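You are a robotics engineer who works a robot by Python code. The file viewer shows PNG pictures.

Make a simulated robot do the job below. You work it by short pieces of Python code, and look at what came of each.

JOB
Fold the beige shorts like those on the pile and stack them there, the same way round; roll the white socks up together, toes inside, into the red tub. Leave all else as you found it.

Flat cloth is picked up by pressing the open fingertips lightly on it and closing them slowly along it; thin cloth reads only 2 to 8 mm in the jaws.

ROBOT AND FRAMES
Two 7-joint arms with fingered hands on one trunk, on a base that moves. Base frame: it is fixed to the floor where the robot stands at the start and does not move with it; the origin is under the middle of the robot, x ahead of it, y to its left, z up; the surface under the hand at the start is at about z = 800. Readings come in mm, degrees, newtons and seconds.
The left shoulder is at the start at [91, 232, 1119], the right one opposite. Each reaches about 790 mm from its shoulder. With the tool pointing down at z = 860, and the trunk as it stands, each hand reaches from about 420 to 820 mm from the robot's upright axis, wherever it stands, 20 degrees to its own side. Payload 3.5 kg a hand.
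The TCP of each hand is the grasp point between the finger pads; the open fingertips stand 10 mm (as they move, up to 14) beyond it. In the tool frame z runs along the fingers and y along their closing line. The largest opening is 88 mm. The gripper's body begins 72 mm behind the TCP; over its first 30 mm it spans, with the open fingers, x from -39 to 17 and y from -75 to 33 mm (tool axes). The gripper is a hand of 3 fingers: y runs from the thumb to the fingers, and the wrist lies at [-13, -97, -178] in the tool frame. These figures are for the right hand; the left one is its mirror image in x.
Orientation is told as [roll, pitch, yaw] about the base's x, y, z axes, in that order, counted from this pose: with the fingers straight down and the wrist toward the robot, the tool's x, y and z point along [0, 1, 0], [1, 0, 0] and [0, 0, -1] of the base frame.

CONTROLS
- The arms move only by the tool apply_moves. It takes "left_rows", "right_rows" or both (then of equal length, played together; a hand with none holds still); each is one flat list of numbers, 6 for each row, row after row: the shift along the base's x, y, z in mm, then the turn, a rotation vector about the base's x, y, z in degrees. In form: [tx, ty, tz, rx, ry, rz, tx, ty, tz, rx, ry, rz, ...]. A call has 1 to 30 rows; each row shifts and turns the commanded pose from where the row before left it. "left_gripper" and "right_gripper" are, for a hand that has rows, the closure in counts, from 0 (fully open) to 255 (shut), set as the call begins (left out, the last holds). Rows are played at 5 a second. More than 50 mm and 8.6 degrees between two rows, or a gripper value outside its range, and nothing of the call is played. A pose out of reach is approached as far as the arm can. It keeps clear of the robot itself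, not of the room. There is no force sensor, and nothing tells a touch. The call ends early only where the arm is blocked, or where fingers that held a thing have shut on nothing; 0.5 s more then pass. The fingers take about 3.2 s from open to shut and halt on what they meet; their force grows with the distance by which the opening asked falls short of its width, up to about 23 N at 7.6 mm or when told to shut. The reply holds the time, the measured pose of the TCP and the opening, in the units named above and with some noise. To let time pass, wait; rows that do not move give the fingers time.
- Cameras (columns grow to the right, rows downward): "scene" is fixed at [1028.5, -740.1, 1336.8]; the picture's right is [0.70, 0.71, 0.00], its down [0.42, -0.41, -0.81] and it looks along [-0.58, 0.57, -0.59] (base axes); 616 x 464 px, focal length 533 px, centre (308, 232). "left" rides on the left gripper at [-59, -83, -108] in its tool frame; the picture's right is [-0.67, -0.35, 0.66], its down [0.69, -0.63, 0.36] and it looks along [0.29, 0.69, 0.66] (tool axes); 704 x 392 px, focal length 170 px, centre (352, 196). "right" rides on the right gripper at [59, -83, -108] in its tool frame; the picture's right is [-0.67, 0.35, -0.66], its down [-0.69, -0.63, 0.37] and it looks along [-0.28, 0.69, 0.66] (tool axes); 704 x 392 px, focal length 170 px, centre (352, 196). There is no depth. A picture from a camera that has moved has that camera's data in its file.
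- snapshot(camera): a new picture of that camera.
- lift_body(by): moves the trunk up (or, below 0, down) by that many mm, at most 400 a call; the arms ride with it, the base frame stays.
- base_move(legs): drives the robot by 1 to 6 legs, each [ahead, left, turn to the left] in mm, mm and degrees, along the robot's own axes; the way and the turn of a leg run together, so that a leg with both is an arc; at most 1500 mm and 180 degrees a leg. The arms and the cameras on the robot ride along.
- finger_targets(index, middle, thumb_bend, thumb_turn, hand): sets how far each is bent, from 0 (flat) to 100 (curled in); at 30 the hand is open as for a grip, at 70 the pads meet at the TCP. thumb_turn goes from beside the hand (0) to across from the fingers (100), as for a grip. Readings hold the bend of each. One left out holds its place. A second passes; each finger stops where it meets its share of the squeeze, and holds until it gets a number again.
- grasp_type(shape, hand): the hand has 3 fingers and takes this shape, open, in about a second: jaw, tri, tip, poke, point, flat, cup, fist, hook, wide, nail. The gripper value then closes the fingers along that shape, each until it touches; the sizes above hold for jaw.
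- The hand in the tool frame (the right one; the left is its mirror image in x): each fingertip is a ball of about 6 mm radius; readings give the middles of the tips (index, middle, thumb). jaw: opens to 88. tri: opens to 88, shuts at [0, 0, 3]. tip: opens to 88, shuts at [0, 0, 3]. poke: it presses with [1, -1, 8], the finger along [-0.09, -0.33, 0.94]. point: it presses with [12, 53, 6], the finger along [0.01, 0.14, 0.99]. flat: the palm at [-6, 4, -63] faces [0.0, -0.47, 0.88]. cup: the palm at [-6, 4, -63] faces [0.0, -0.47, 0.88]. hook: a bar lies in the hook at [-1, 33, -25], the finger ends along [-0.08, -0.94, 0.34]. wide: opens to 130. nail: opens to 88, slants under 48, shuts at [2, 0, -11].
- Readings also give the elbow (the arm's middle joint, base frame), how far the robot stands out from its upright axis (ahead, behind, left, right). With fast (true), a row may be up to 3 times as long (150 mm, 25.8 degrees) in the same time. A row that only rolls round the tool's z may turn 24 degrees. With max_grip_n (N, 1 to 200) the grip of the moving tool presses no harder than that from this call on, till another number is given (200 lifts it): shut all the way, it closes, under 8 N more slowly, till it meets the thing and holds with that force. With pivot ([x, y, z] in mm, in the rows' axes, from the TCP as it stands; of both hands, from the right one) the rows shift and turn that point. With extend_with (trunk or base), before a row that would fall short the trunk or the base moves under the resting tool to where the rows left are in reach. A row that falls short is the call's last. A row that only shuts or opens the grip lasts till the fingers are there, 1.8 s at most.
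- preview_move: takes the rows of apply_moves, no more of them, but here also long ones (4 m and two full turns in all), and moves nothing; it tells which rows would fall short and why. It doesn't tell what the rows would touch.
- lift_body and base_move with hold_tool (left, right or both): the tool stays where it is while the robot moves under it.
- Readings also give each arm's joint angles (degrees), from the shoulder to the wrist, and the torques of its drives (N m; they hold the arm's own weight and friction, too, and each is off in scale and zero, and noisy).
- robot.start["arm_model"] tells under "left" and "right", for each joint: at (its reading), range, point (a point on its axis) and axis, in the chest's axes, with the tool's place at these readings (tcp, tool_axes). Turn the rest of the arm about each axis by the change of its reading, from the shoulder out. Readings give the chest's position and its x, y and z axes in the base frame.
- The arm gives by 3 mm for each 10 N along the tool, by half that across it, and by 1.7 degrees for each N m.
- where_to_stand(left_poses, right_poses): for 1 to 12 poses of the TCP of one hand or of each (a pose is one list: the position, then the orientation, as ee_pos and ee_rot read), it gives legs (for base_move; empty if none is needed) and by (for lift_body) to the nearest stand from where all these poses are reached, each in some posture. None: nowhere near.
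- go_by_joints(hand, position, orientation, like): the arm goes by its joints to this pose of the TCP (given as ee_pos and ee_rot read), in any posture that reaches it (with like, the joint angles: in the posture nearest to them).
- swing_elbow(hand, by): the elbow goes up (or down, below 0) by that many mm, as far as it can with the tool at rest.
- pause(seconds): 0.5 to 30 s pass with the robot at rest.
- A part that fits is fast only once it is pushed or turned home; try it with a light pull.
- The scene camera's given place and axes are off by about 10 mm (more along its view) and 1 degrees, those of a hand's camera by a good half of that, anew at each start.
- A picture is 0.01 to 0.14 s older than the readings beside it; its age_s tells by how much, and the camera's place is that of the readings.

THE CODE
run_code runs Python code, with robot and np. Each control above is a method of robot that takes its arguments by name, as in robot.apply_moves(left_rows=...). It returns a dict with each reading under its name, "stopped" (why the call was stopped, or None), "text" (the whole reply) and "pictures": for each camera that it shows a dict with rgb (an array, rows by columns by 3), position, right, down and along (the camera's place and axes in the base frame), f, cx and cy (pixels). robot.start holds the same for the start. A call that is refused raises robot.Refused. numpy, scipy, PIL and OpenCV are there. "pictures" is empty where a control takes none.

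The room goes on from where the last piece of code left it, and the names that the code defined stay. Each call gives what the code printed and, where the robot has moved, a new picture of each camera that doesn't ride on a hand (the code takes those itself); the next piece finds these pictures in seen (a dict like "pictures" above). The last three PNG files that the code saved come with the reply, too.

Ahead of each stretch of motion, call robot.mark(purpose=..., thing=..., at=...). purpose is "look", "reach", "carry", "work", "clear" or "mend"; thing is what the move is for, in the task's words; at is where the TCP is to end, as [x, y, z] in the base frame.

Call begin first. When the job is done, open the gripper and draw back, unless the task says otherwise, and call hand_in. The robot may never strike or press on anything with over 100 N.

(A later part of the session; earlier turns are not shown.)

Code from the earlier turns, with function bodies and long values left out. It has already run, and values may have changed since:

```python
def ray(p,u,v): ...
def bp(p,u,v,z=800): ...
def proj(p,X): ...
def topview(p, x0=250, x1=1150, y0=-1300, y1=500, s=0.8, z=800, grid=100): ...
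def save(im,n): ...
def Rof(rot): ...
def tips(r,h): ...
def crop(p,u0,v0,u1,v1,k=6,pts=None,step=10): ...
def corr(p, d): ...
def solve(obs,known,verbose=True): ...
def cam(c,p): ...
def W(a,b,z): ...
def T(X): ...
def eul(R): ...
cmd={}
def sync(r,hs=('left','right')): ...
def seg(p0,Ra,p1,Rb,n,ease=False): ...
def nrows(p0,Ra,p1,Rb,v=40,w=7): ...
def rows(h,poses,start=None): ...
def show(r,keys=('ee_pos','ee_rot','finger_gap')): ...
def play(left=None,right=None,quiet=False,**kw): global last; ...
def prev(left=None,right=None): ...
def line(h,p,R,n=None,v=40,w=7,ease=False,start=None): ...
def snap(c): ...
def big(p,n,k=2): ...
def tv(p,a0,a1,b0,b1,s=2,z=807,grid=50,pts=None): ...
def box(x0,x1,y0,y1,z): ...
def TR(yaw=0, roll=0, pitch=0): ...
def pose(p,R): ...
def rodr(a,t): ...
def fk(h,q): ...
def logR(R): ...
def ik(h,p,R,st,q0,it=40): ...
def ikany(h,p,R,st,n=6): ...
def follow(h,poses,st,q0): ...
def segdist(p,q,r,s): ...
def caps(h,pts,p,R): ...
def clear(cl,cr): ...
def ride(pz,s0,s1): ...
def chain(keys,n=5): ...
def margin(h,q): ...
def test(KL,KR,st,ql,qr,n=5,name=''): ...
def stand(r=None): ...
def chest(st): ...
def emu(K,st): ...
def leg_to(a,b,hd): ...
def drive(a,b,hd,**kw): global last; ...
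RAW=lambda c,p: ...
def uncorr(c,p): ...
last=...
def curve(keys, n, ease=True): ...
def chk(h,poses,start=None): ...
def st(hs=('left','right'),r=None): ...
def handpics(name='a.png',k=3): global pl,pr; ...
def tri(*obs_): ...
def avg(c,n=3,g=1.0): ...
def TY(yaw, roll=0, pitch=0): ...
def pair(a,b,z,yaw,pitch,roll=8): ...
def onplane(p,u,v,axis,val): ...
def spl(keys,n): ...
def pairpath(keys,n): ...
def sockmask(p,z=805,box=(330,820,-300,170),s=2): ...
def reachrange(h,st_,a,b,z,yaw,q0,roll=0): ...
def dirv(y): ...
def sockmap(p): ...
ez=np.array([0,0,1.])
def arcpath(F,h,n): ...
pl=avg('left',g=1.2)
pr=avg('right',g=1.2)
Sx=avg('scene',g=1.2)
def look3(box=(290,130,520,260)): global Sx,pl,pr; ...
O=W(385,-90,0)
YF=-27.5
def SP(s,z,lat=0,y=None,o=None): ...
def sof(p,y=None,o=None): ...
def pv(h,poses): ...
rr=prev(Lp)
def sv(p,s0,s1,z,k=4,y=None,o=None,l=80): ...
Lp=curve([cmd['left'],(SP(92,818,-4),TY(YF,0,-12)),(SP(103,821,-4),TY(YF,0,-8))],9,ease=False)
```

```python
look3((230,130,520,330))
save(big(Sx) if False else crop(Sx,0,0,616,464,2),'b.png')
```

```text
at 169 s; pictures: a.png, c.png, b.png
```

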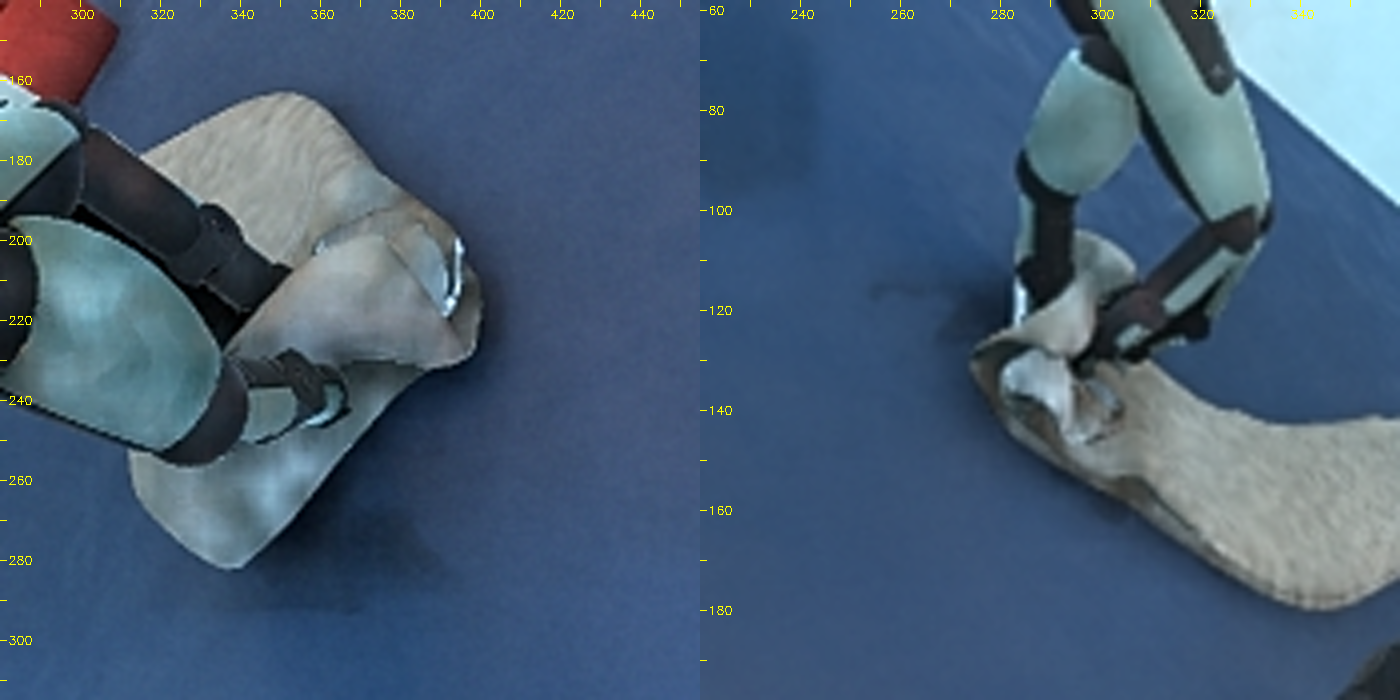

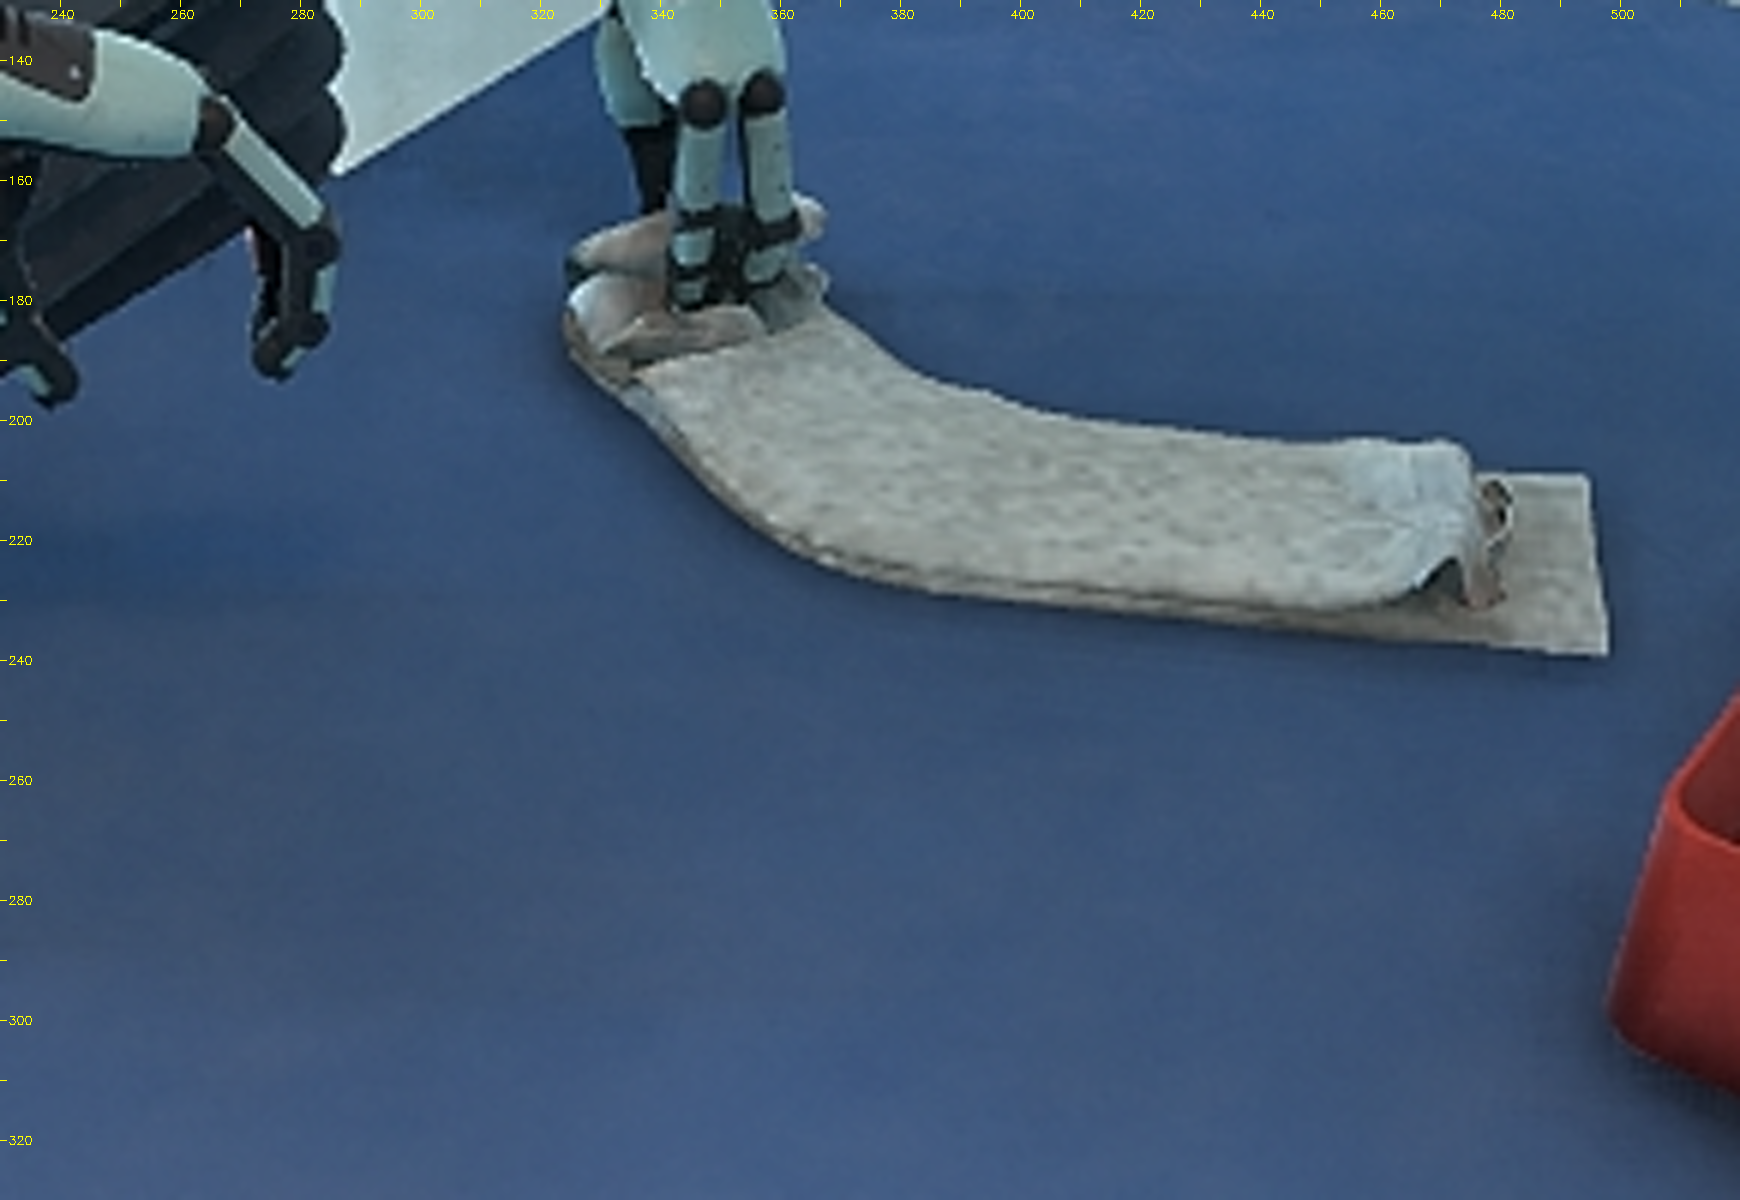

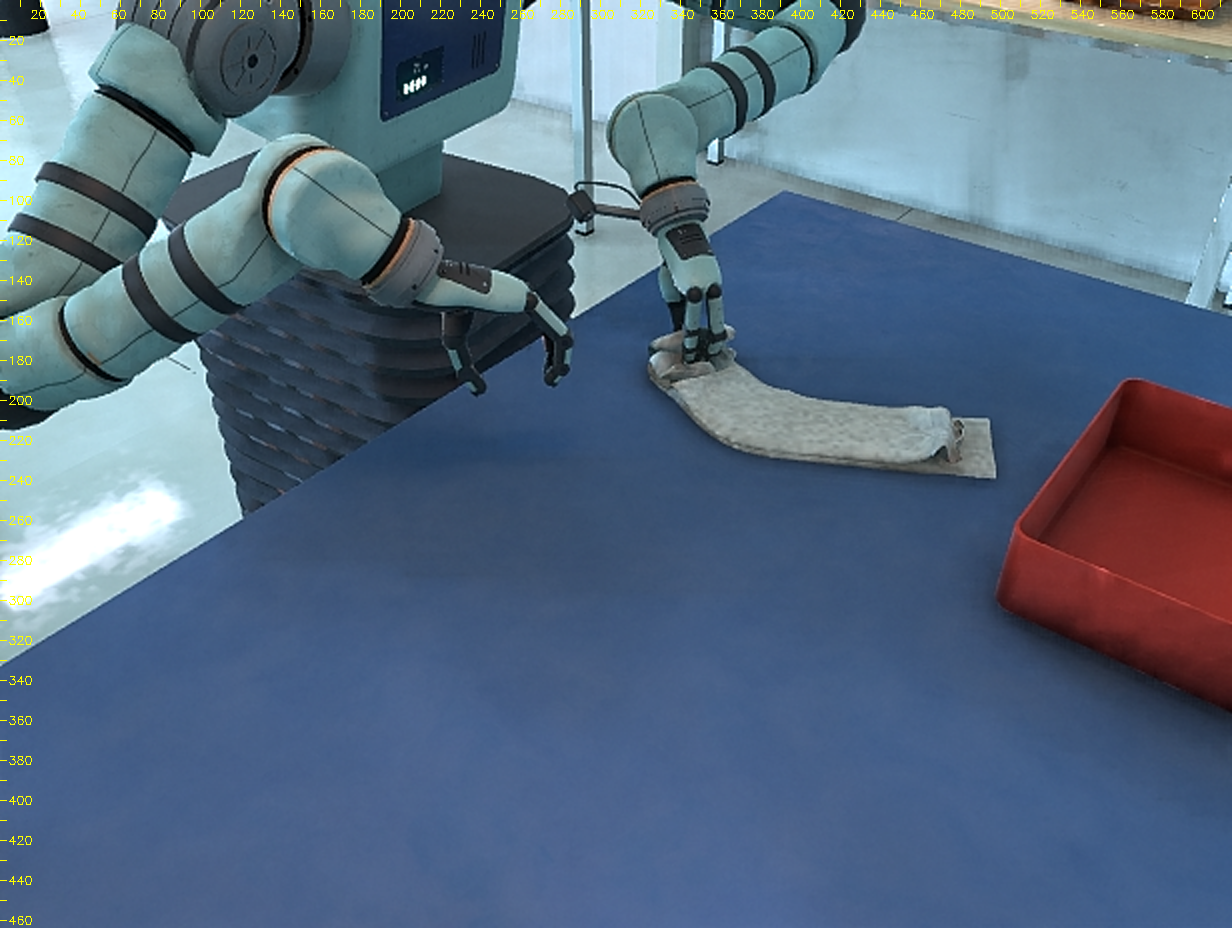

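```python
k=[cmd['left'],(SP(108,858,-4),TY(YF,0,8)),(SP(150,868,-3),TY(YF,0,36)),(SP(156,837,-2),TY(YF,0,52))]
P=curve(k,13)
print(chk('left',P)); print(sof(np.array([p[0] for p in P])))
rr=prev(left=P)
if 'every row is in reach' in rr['text']:
    robot.mark(purpose='work',thing='roll the white socks',at=P[-1][0].tolist())
    play(left=P); st(['left']); print(sof(tips(last,'left')))
    look3((290,130,520,260))
```

```text
(13, np.float64(7.6), np.float64(6.3))
[[103.9  -4.  826. ]
 [105.9  -4.  832.1]
 [109.   -3.9 838.5]
 [113.5  -3.8 844.6]
 [119.2  -3.7 849.7]
 [125.7  -3.5 853.3]
 [132.5  -3.3 855.2]
 [139.1  -3.  855.2]
 [144.9  -2.8 853.3]
 [149.5  -2.5 850. ]
 [152.9  -2.3 845.7]
 [154.9  -2.1 841.1]
 [156.   -2.  837. ]]
every row is in reach
left fingertips at the last pose, as now bent (base frame): [[535.0, -112.0, 833.0], [540.0, -97.0, 832.0], [529.0, -103.0, 844.0]]
t 172.6 stopped None base [60.3, -128.7, 13.2]
  left [[538.0, -107.4, 837.2], [0.0, 51.8, -21.1], 0.0] T [ 523.  -165.8  837.2] err [ 0.7 -1.9  0.2] elbow [386.0, 45.0, 1076.0]
  right [[479.5, -295.8, 885.9], [0.4, -10.0, 51.4], 44.6] T [ 444.1 -346.6  885.9] err [ 0.  -1.1 -0.3] elbow [229.0, -584.0, 914.0]
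left tips [[518.5, -169.3, 835.3], [526.4, -157.2, 834.0], [512.7, -160.6, 846.3]] bend [71.0, 71.0, 66.0, 100.0] gap 0.0 tq [16.26, 3.94, 1.95, -2.99, 0.22, 0.01, 0.11]
[[155.   -8.7 835.3]
 [156.5   5.7 834. ]
 [145.9  -3.6 846.3]]
at 175 s; pictures: scene, a.png, c.png
```

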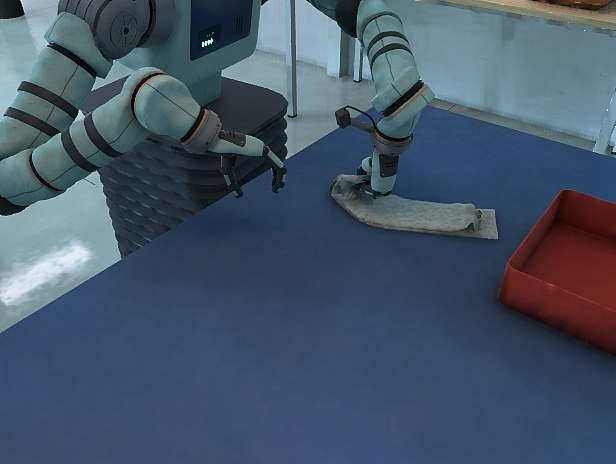

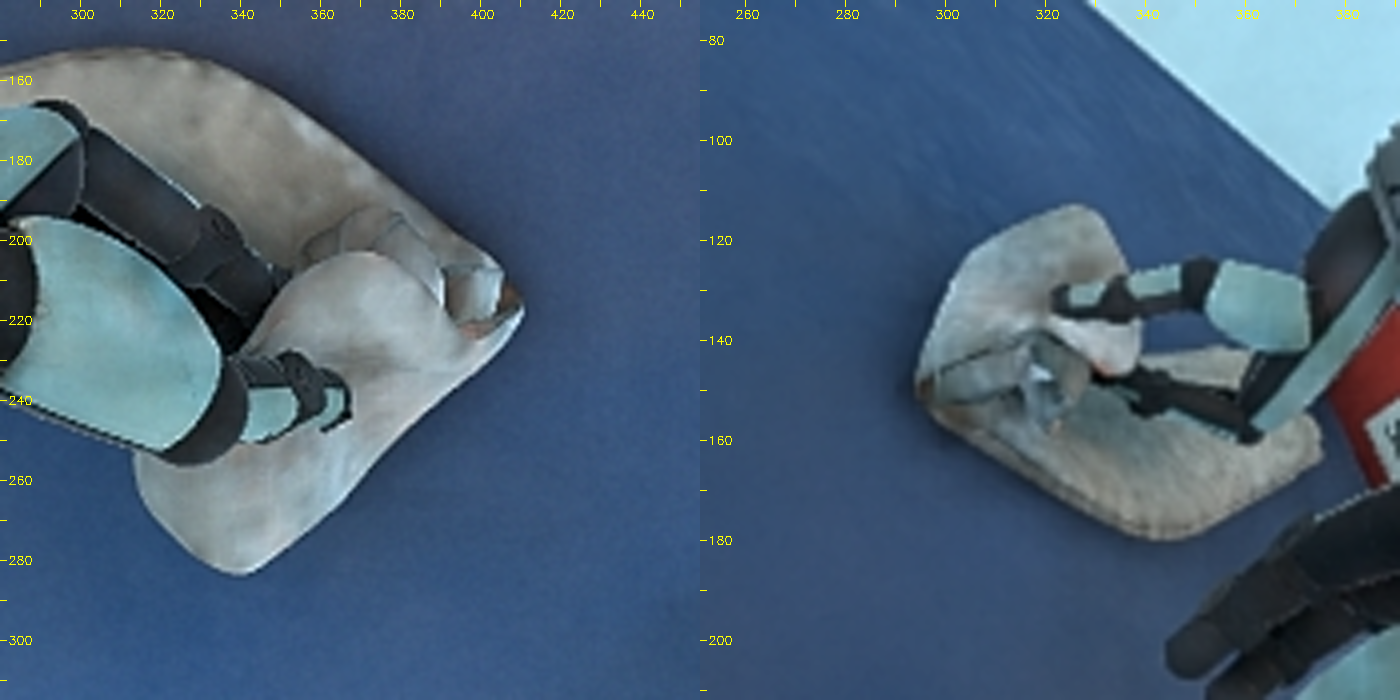

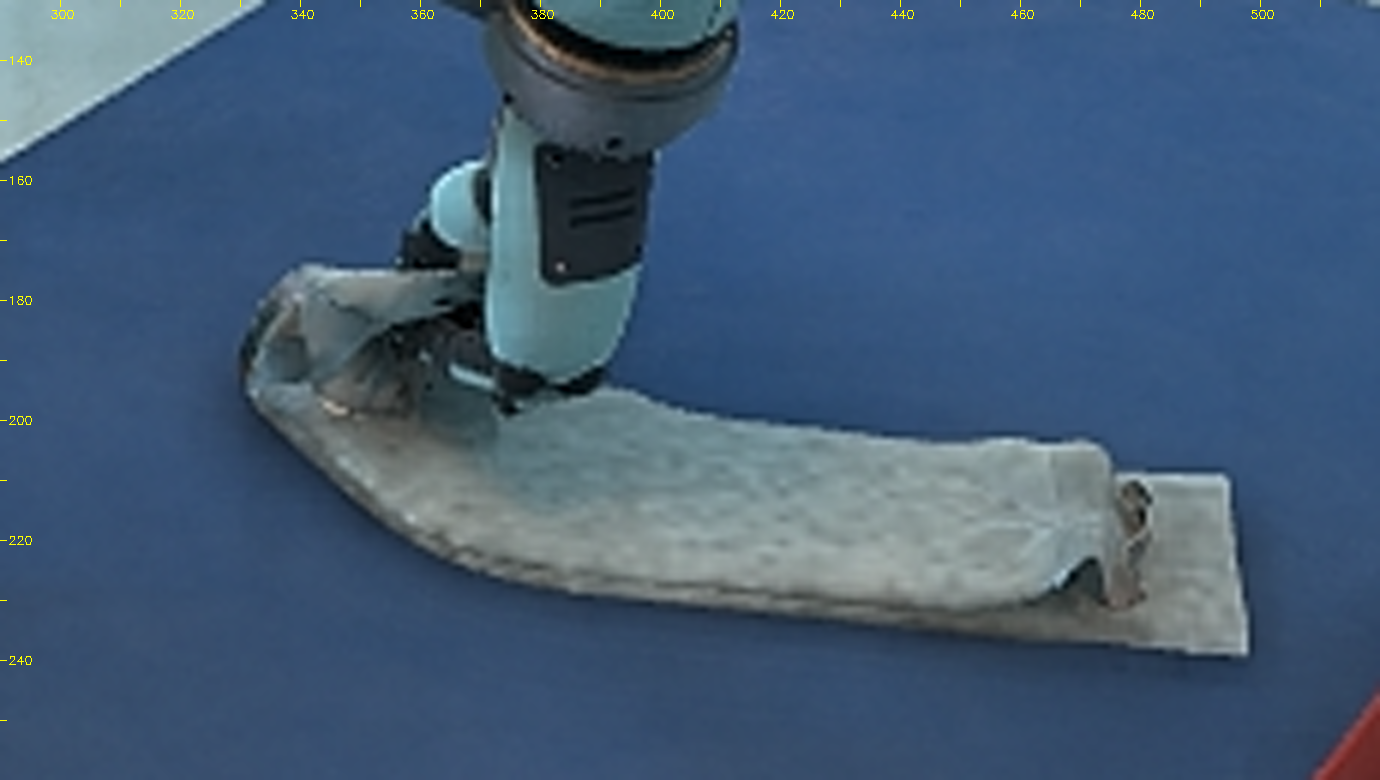

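```python
save(np.hstack([crop(pr,285,105,365,185,10),crop(Sx,322,150,402,230,10)]),'a.png')
save(np.hstack([sv(pr,60,260,804,4),sv(Sx,60,260,804,4)]),'b.png')
print(pr['position'].round(0), sof(pr['position']), sof(Sx['position']), sof(pl['position']))
```

```text
[ 371. -343.  988.] [  86.8 -283.2  987.9] [ 852.6 -417.7 1337.1] [195.5 -67.6 980.6]
at 175 s; pictures: a.png, b.png
```

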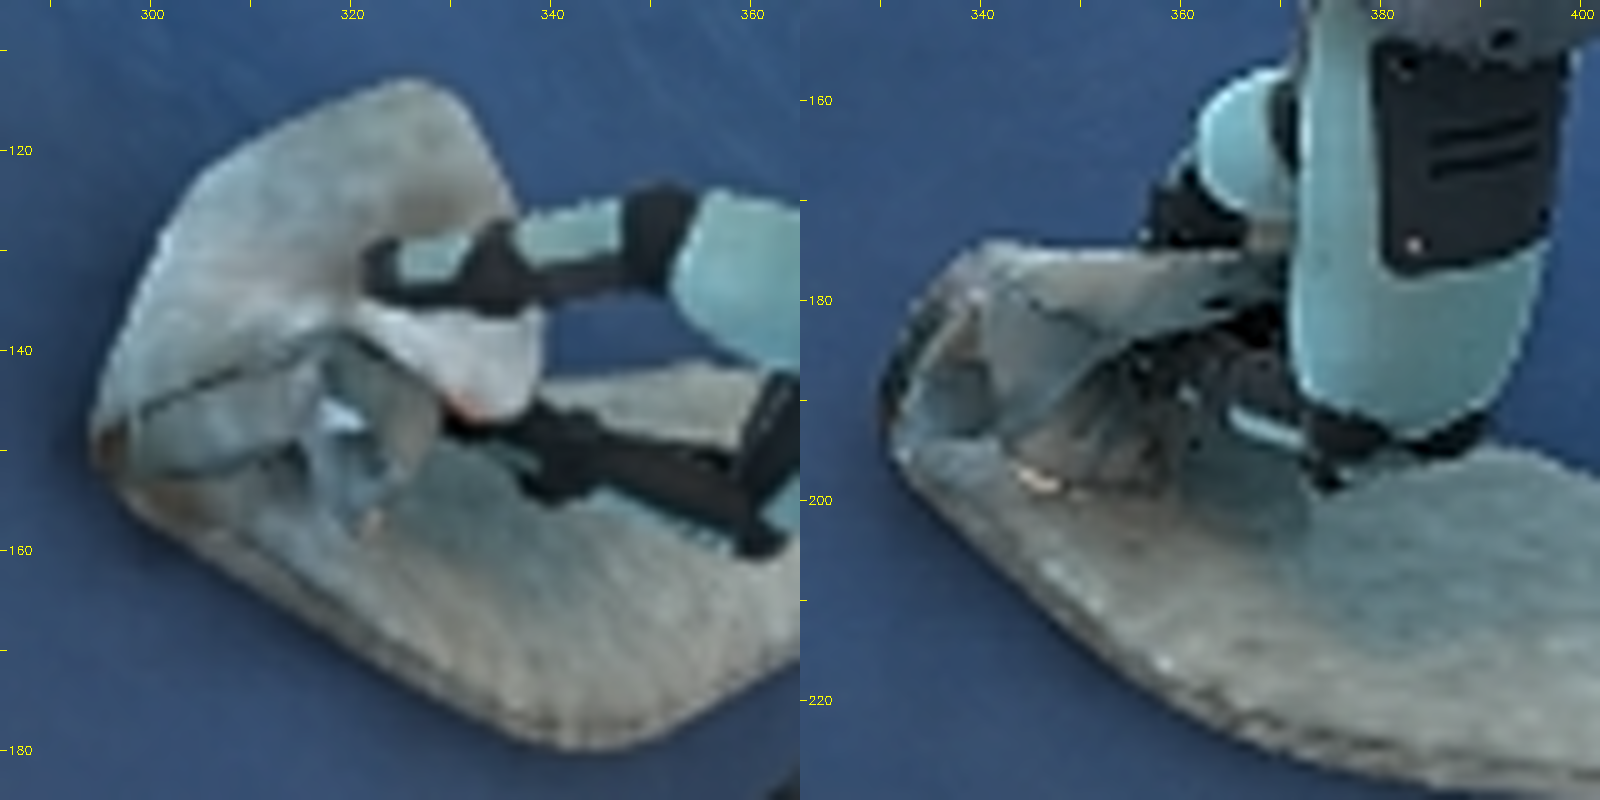

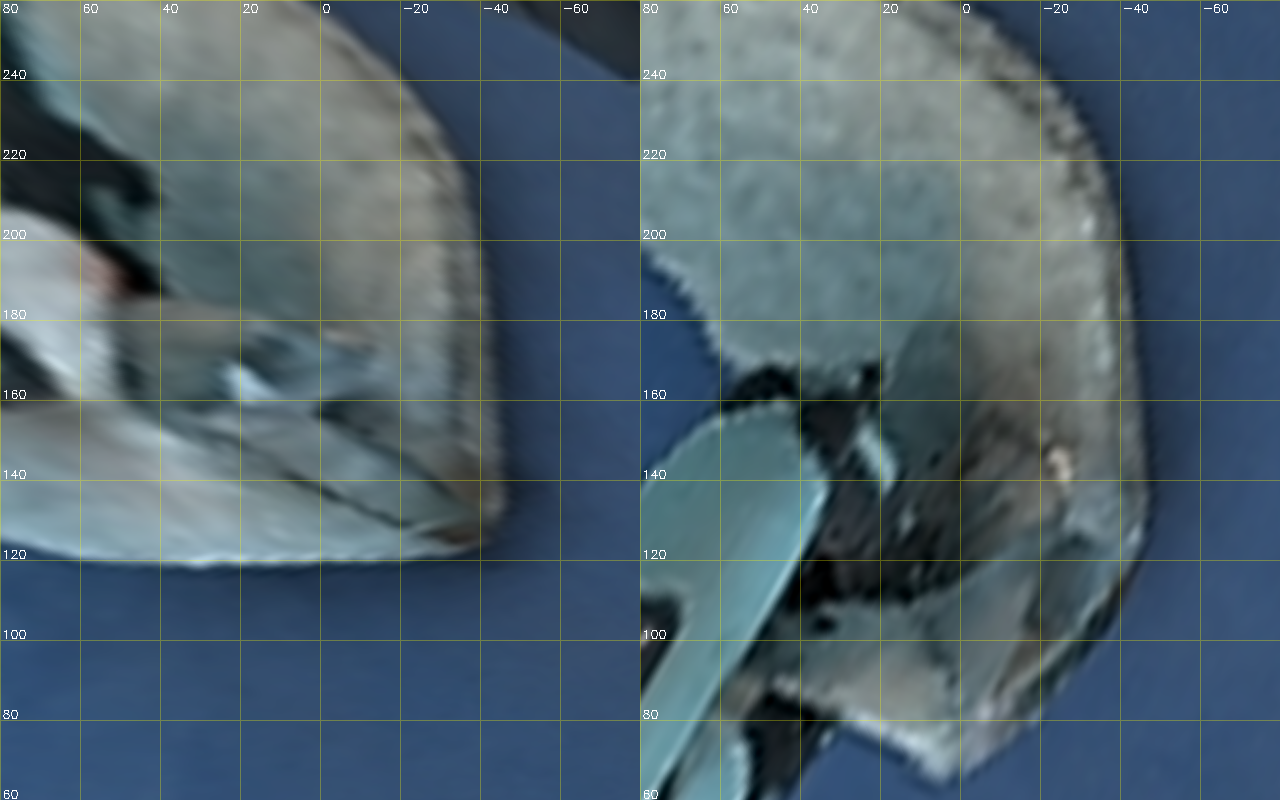

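```python
P0=line('left',SP(160,832,-2),TY(YF,0,52),n=2)
play(left=P0,quiet=True)
P1=line('left',SP(168,839,-2),TY(YF,0,52),n=5)
robot.mark(purpose='work',thing='roll the white socks',at=SP(168,839,-2).tolist())
play(left=P1,left_gripper=185)
print(sof(tips(last,'left')))
look3((290,130,520,260))
```

```text
t 181.8 stopped None base [60.3, -128.7, 13.2]
  left [[545.5, -110.1, 834.9], [0.1, 51.8, -21.0], 24.5] T [ 530.1 -169.3  834.9] err [-3.  -0.3 -4.1] elbow [377.0, 18.0, 1072.0]
  right [[479.5, -295.9, 885.9], [0.4, -10.0, 51.4], 44.6] T [ 444.1 -346.7  885.9] err [ 0.  -1.2 -0.3] elbow [229.0, -584.0, 914.0]
[[174.4  -8.4 819.1]
 [173.7   5.6 818.8]
 [154.3  -3.3 846.2]]
at 183 s; pictures: scene, a.png, c.png
```

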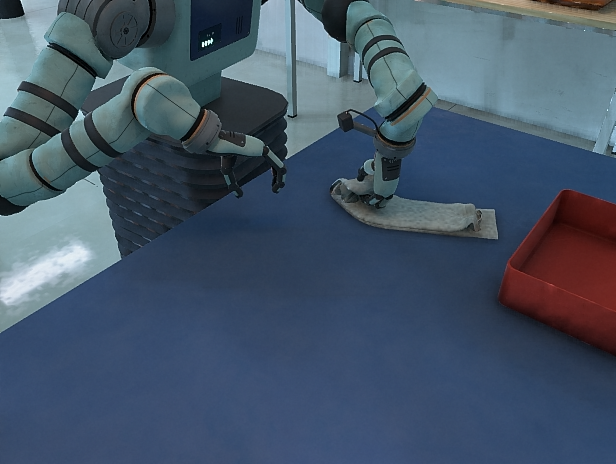

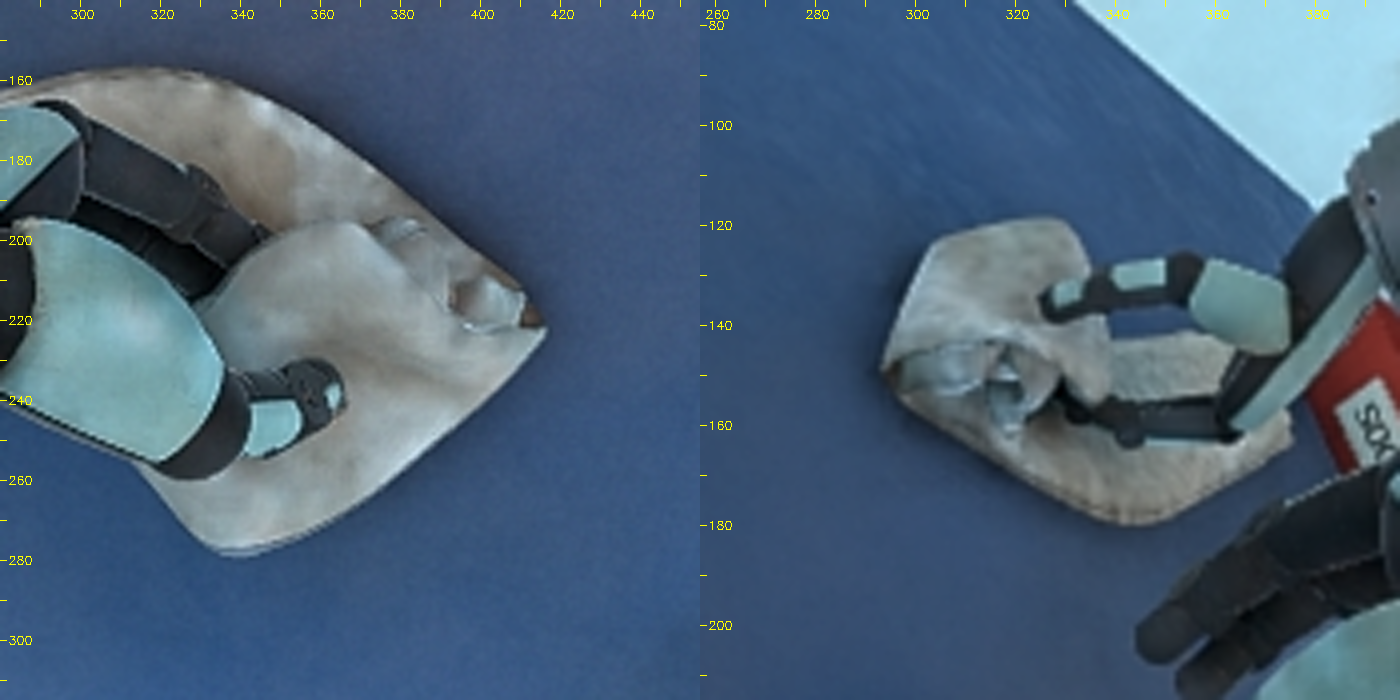

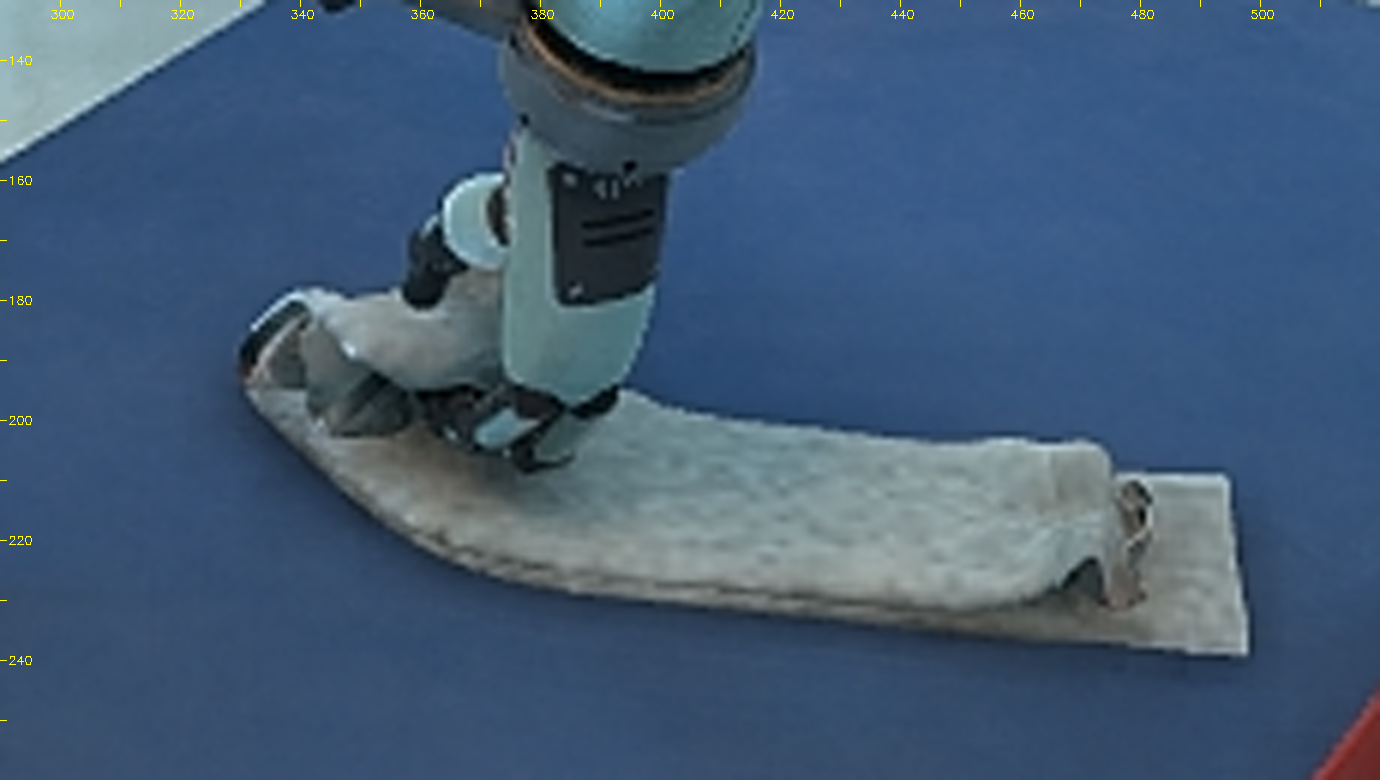

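```python
print(np.round(stand(),1), last['left_joint angles'] if 'left_joint angles' in last else [k for k in last.keys()])
print([(j['range']) for j in robot.start['arm_model']['left']['joints']] if 'joints' in robot.start['arm_model']['left'] else robot.start['arm_model']['left'].keys())
```

```text
[  45.8 -134.5    6.9    0.7] [100.5, -7.7, -81.9, 22.3, 135.5, -115.5, 53.5]
dict_keys(['at', 'range', 'point', 'axis', 'slides', 'tcp', 'tool_axes'])
at 183 s; pictures: none, as the robot has not moved
```

```python
print(robot.start['arm_model']['left']['range'])
out=[(SP(205,845,0),TY(YF,0,45)),(SP(215,880,0),TY(YF,0,25)),(SP(170,885,0),TY(-20,0,-10))]
def test(seq,stn=None):
    P=[];c=cmd['left']
    for k in seq: P+=seg(c[0],c[1],k[0],k[1],1,False); c=k
    return pv('left',P)
g3=(SP(165,821,0),TY(-20,0,-20))
for e in [(W(620,-165,840),TY(20,0,52)),(W(600,-170,840),TY(15,0,52)),(W(560,-150,840),TY(10,0,52)),(W(540,-150,840),TY(0,0,52)),(W(560,-170,840),TY(29,0,52)),(W(620,-160,840),TY(29,0,45)),(W(680,-130,840),TY(29,0,45))]:
    print(T(e[0]).round(0),test(out+[g3,e]))
```

```text
[[-66.0, 170.0], [-23.0, 147.0], [-147.0, 147.0], [2.0, 144.0], [-164.0, 164.0], [-164.0, 164.0], [-172.0, 172.0]]
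[ 620. -165.  840.]  row 1, 5 (row 1: the arm would meet the robot's body; short by 35.0 mm and 7.0 degrees
[ 600. -170.  840.]  row 1, 5 (row 1: the arm would meet the robot's body; short by 35.0 mm and 7.0 degrees
[ 560. -150.  840.]  row 1 (row 1: the arm would meet the robot's body; short by 35.0 mm and 7.0 degrees; another posture of the arm reaches
[ 540. -150.  840.]  row 1 (row 1: the arm would meet the robot's body; short by 35.0 mm and 7.0 degrees; another posture of the arm reaches
[ 560. -170.  840.]  row 1 (row 1: the arm would meet the robot's body; short by 35.0 mm and 7.0 degrees; another posture of the arm reaches
[ 620. -160.  840.]  row 1, 5 (row 1: the arm would meet the robot's body; short by 35.0 mm and 7.0 degrees
[ 680. -130.  840.]  row 1, 5 (row 1: the arm would meet the robot's body; short by 35.0 mm and 7.0 degrees
at 183 s; pictures: scene
```

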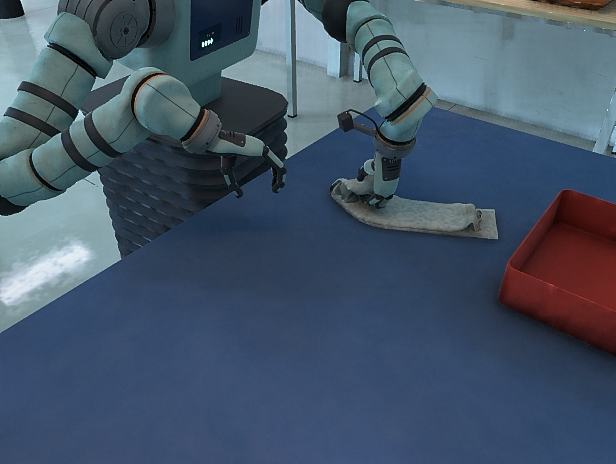

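```python
for keys in ([(SP(192,838,0),TY(-20,0,42)),(SP(215,846,2),TY(-14,0,28)),(SP(205,885,3),TY(-14,0,5)),(SP(165,885,2),TY(-16,0,-15))],
             [(SP(192,836,0),TY(-22,0,36)),(SP(215,846,2),TY(-18,0,22)),(SP(205,885,3),TY(-16,0,0)),(SP(165,885,2),TY(-16,0,-15))],):
    P=curve([cmd['left']]+keys,15)
    print(chk('left',P),pv('left',P))
    ft=np.array(last['left_fingertips'])
    for p,R in P: print(sof(p+ft@R.T)[[0,2]].round(0).tolist(), np.round(TR(R),0))
```

```text
(15, np.float64(7.6), np.float64(6.3)) ok
Traceback (most recent call last):
  File "code81", line 6, in <module>
    for p,R in P: print(sof(p+ft@R.T)[[0,2]].round(0).tolist(), np.round(TR(R),0))
                                                                         ~~^^^
  File "code9", line 21, in TR
    return RT@Rot.from_euler('x',roll,degrees=True).as_matrix()@Rot.from_euler('y',pitch,degrees=True).as_matrix()@Rot.from_euler('z',yaw,degrees=True).as_matrix()@R0
                                                                                                                   ~~~~~~~~~~~~~~^^^^^^^^^^^^^^^^^^^^^^
ValueError: Expected `angles` parameter to have shape (N, 1), got (3, 3).
at 183 s; pictures: scene
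```

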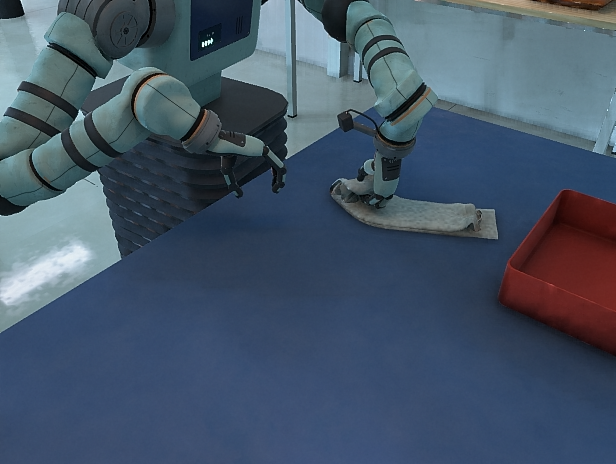

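```python
keys=[(SP(195,835,0),TY(-20,0,42)),(SP(220,842,2),TY(-14,0,28)),(SP(210,887,3),TY(-14,0,5)),(SP(165,887,2),TY(-16,0,-15))]
P=curve([cmd['left']]+keys,15)
print(chk('left',P),pv('left',P))
ft=np.array(last['left_fingertips'])
for p,R in P: print(sof(p+ft@R.T)[[0,2]].round(0).tolist())
print(sof(tri((pr,338,146),(pl,333,216))[0]) if False else '')
```

```text
(15, np.float64(8.5), np.float64(6.3)) ok
[[182.0, -7.0, 823.0], [161.0, -2.0, 850.0]]
[[188.0, -6.0, 823.0], [166.0, -2.0, 849.0]]
[[195.0, -5.0, 824.0], [172.0, -2.0, 848.0]]
[[202.0, -4.0, 826.0], [177.0, -2.0, 849.0]]
[[209.0, -3.0, 829.0], [182.0, -2.0, 850.0]]
[[215.0, -2.0, 834.0], [187.0, -1.0, 853.0]]
[[219.0, -1.0, 840.0], [189.0, -1.0, 857.0]]
[[221.0, -0.0, 848.0], [190.0, -1.0, 862.0]]
[[221.0, 1.0, 857.0], [188.0, -1.0, 867.0]]
[[218.0, 1.0, 866.0], [185.0, -1.0, 872.0]]
[[213.0, 1.0, 874.0], [179.0, -1.0, 876.0]]
[[206.0, 1.0, 880.0], [172.0, -1.0, 880.0]]
[[198.0, 1.0, 885.0], [165.0, -1.0, 881.0]]
[[191.0, 1.0, 888.0], [157.0, -1.0, 882.0]]
[[184.0, 1.0, 889.0], [151.0, -1.0, 881.0]]
at 183 s; pictures: scene
```

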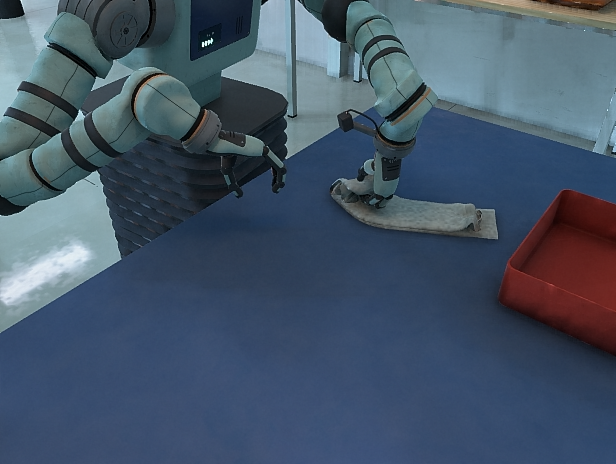

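```python
robot.mark(purpose='work',thing='roll the white socks',at=P[-1][0].tolist())
r=play(left=P[:6],quiet=True)
if not r['stopped']: play(left=P[6:],left_gripper=40)
look3((290,130,520,260))
save(np.hstack([sv(pl,80,280,815,4),sv(pr,80,280,815,4)]),'b.png')
```

```text
t 188.1 stopped None base [60.3, -128.7, 13.2]
  left [[543.4, -104.4, 882.3], [0.2, -15.0, -9.6], 74.4] T [ 528.7 -163.4  882.3] err [-3.7  0.6 -4.7] elbow [386.0, 192.0, 1151.0]
  right [[479.5, -295.9, 885.9], [0.4, -10.0, 51.4], 44.6] T [ 444.1 -346.7  885.9] err [ 0.  -1.2 -0.3] elbow [229.0, -584.0, 914.0]
at 188 s; pictures: scene, a.png, c.png, b.png
```

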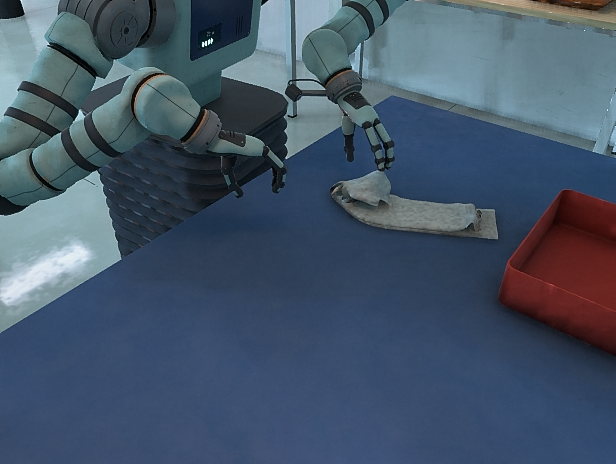

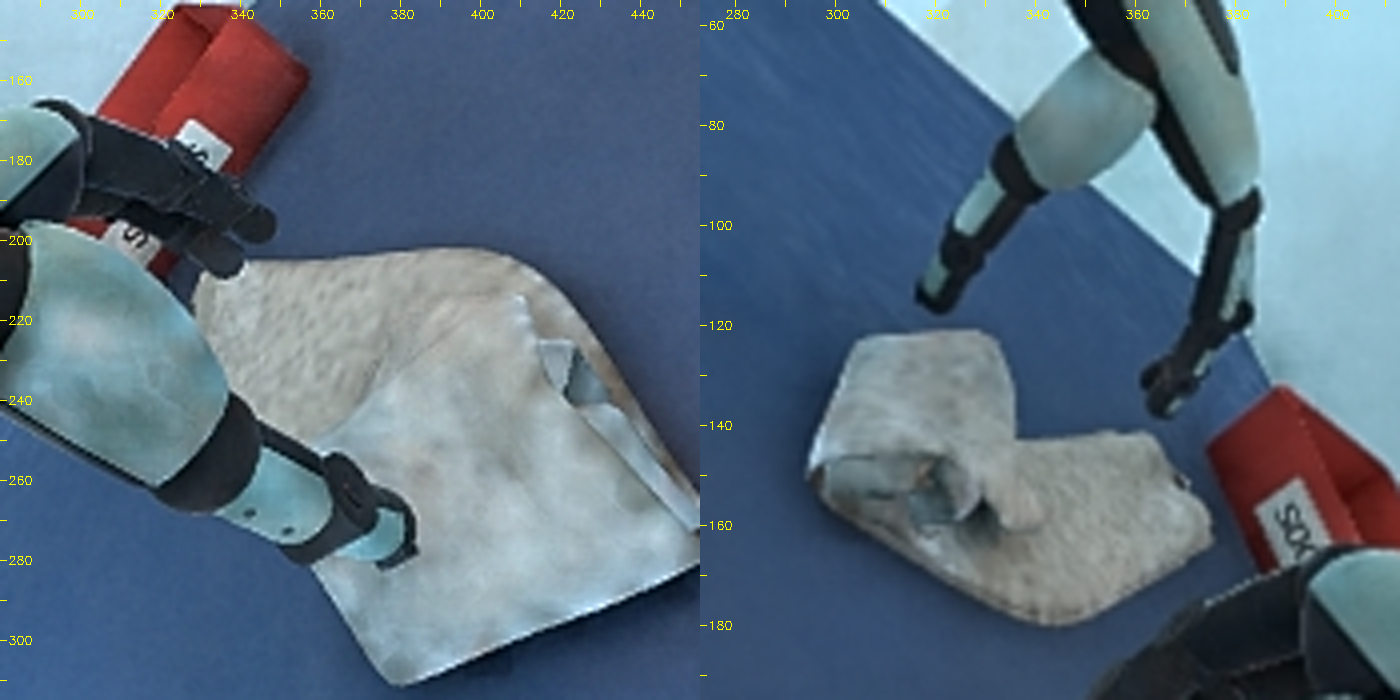

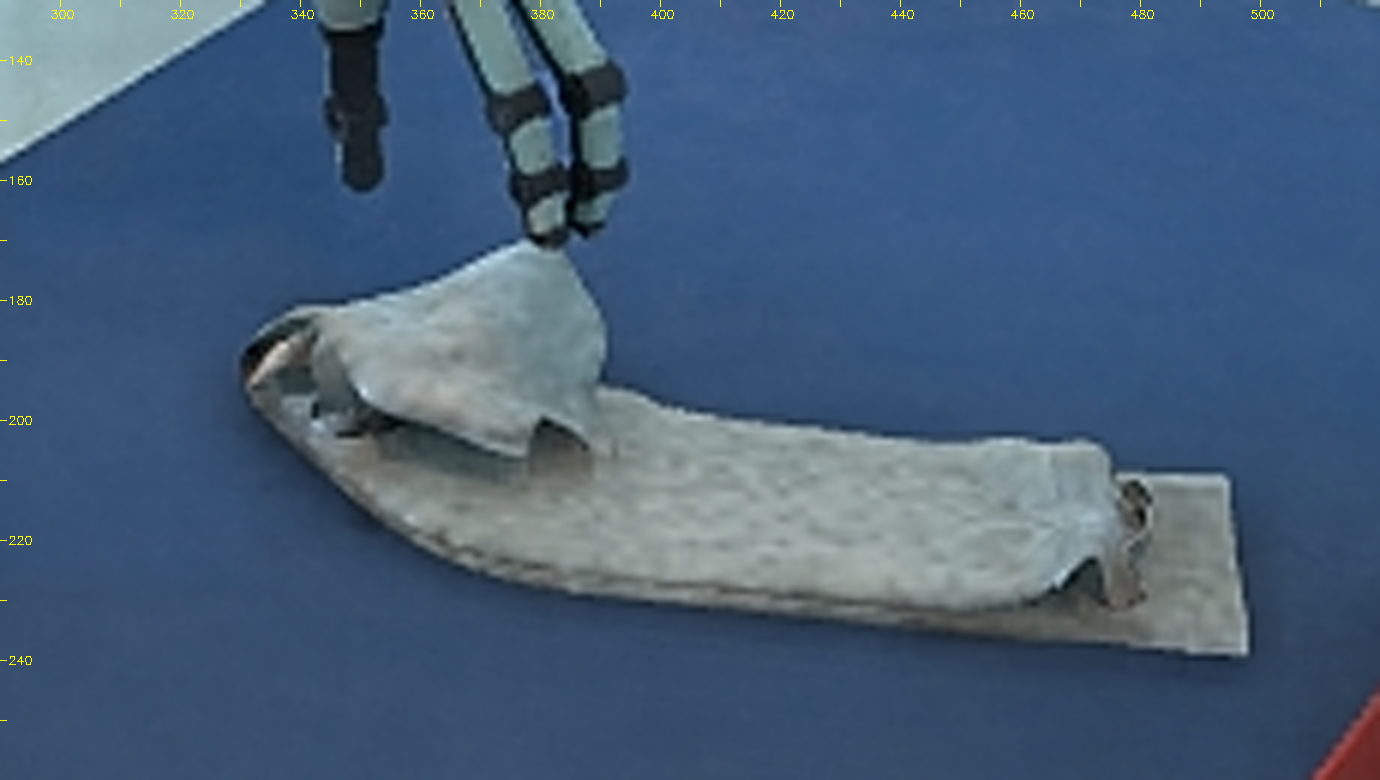

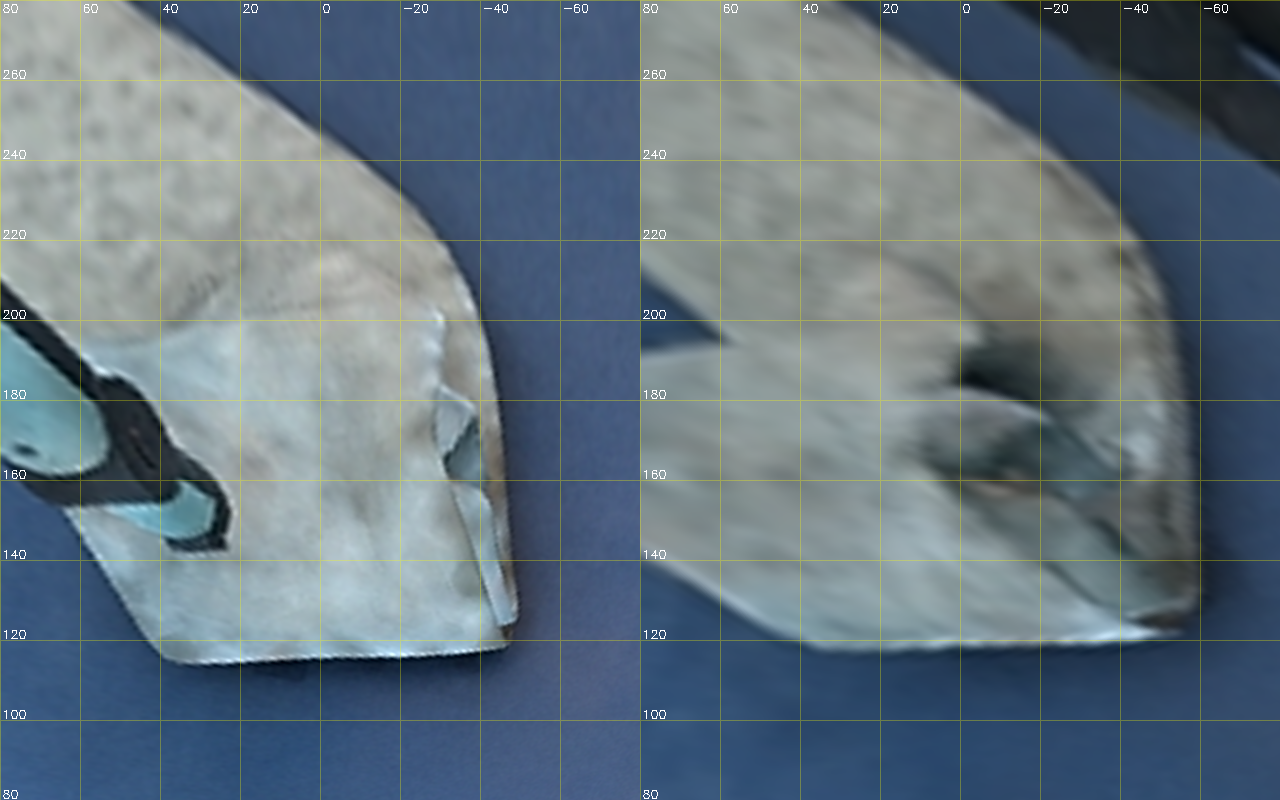

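```python
sync(last); print(sof(cmd['left'][0]))
pl=avg('left',6,g=1.1); pr=avg('right',6,g=1.2); Sx=avg('scene',6,g=1.2)
def enh(im,lo=2,hi=99.5):
    im=np.asarray(im).astype(float); g=im.mean(2); a,b=np.percentile(g,[lo,hi]); return np.clip((im-a)/(b-a)*255,0,255).astype(np.uint8)
save(enh(crop(Sx,325,160,405,220,16),20),'a.png')
save(enh(crop(pr,290,115,360,175,16),20),'b.png')
save(enh(crop(pl,345,195,465,315,9),20),'c.png')
```

```text
[161.3   1.2 882.3]
at 188 s; pictures: a.png, b.png, c.png
```

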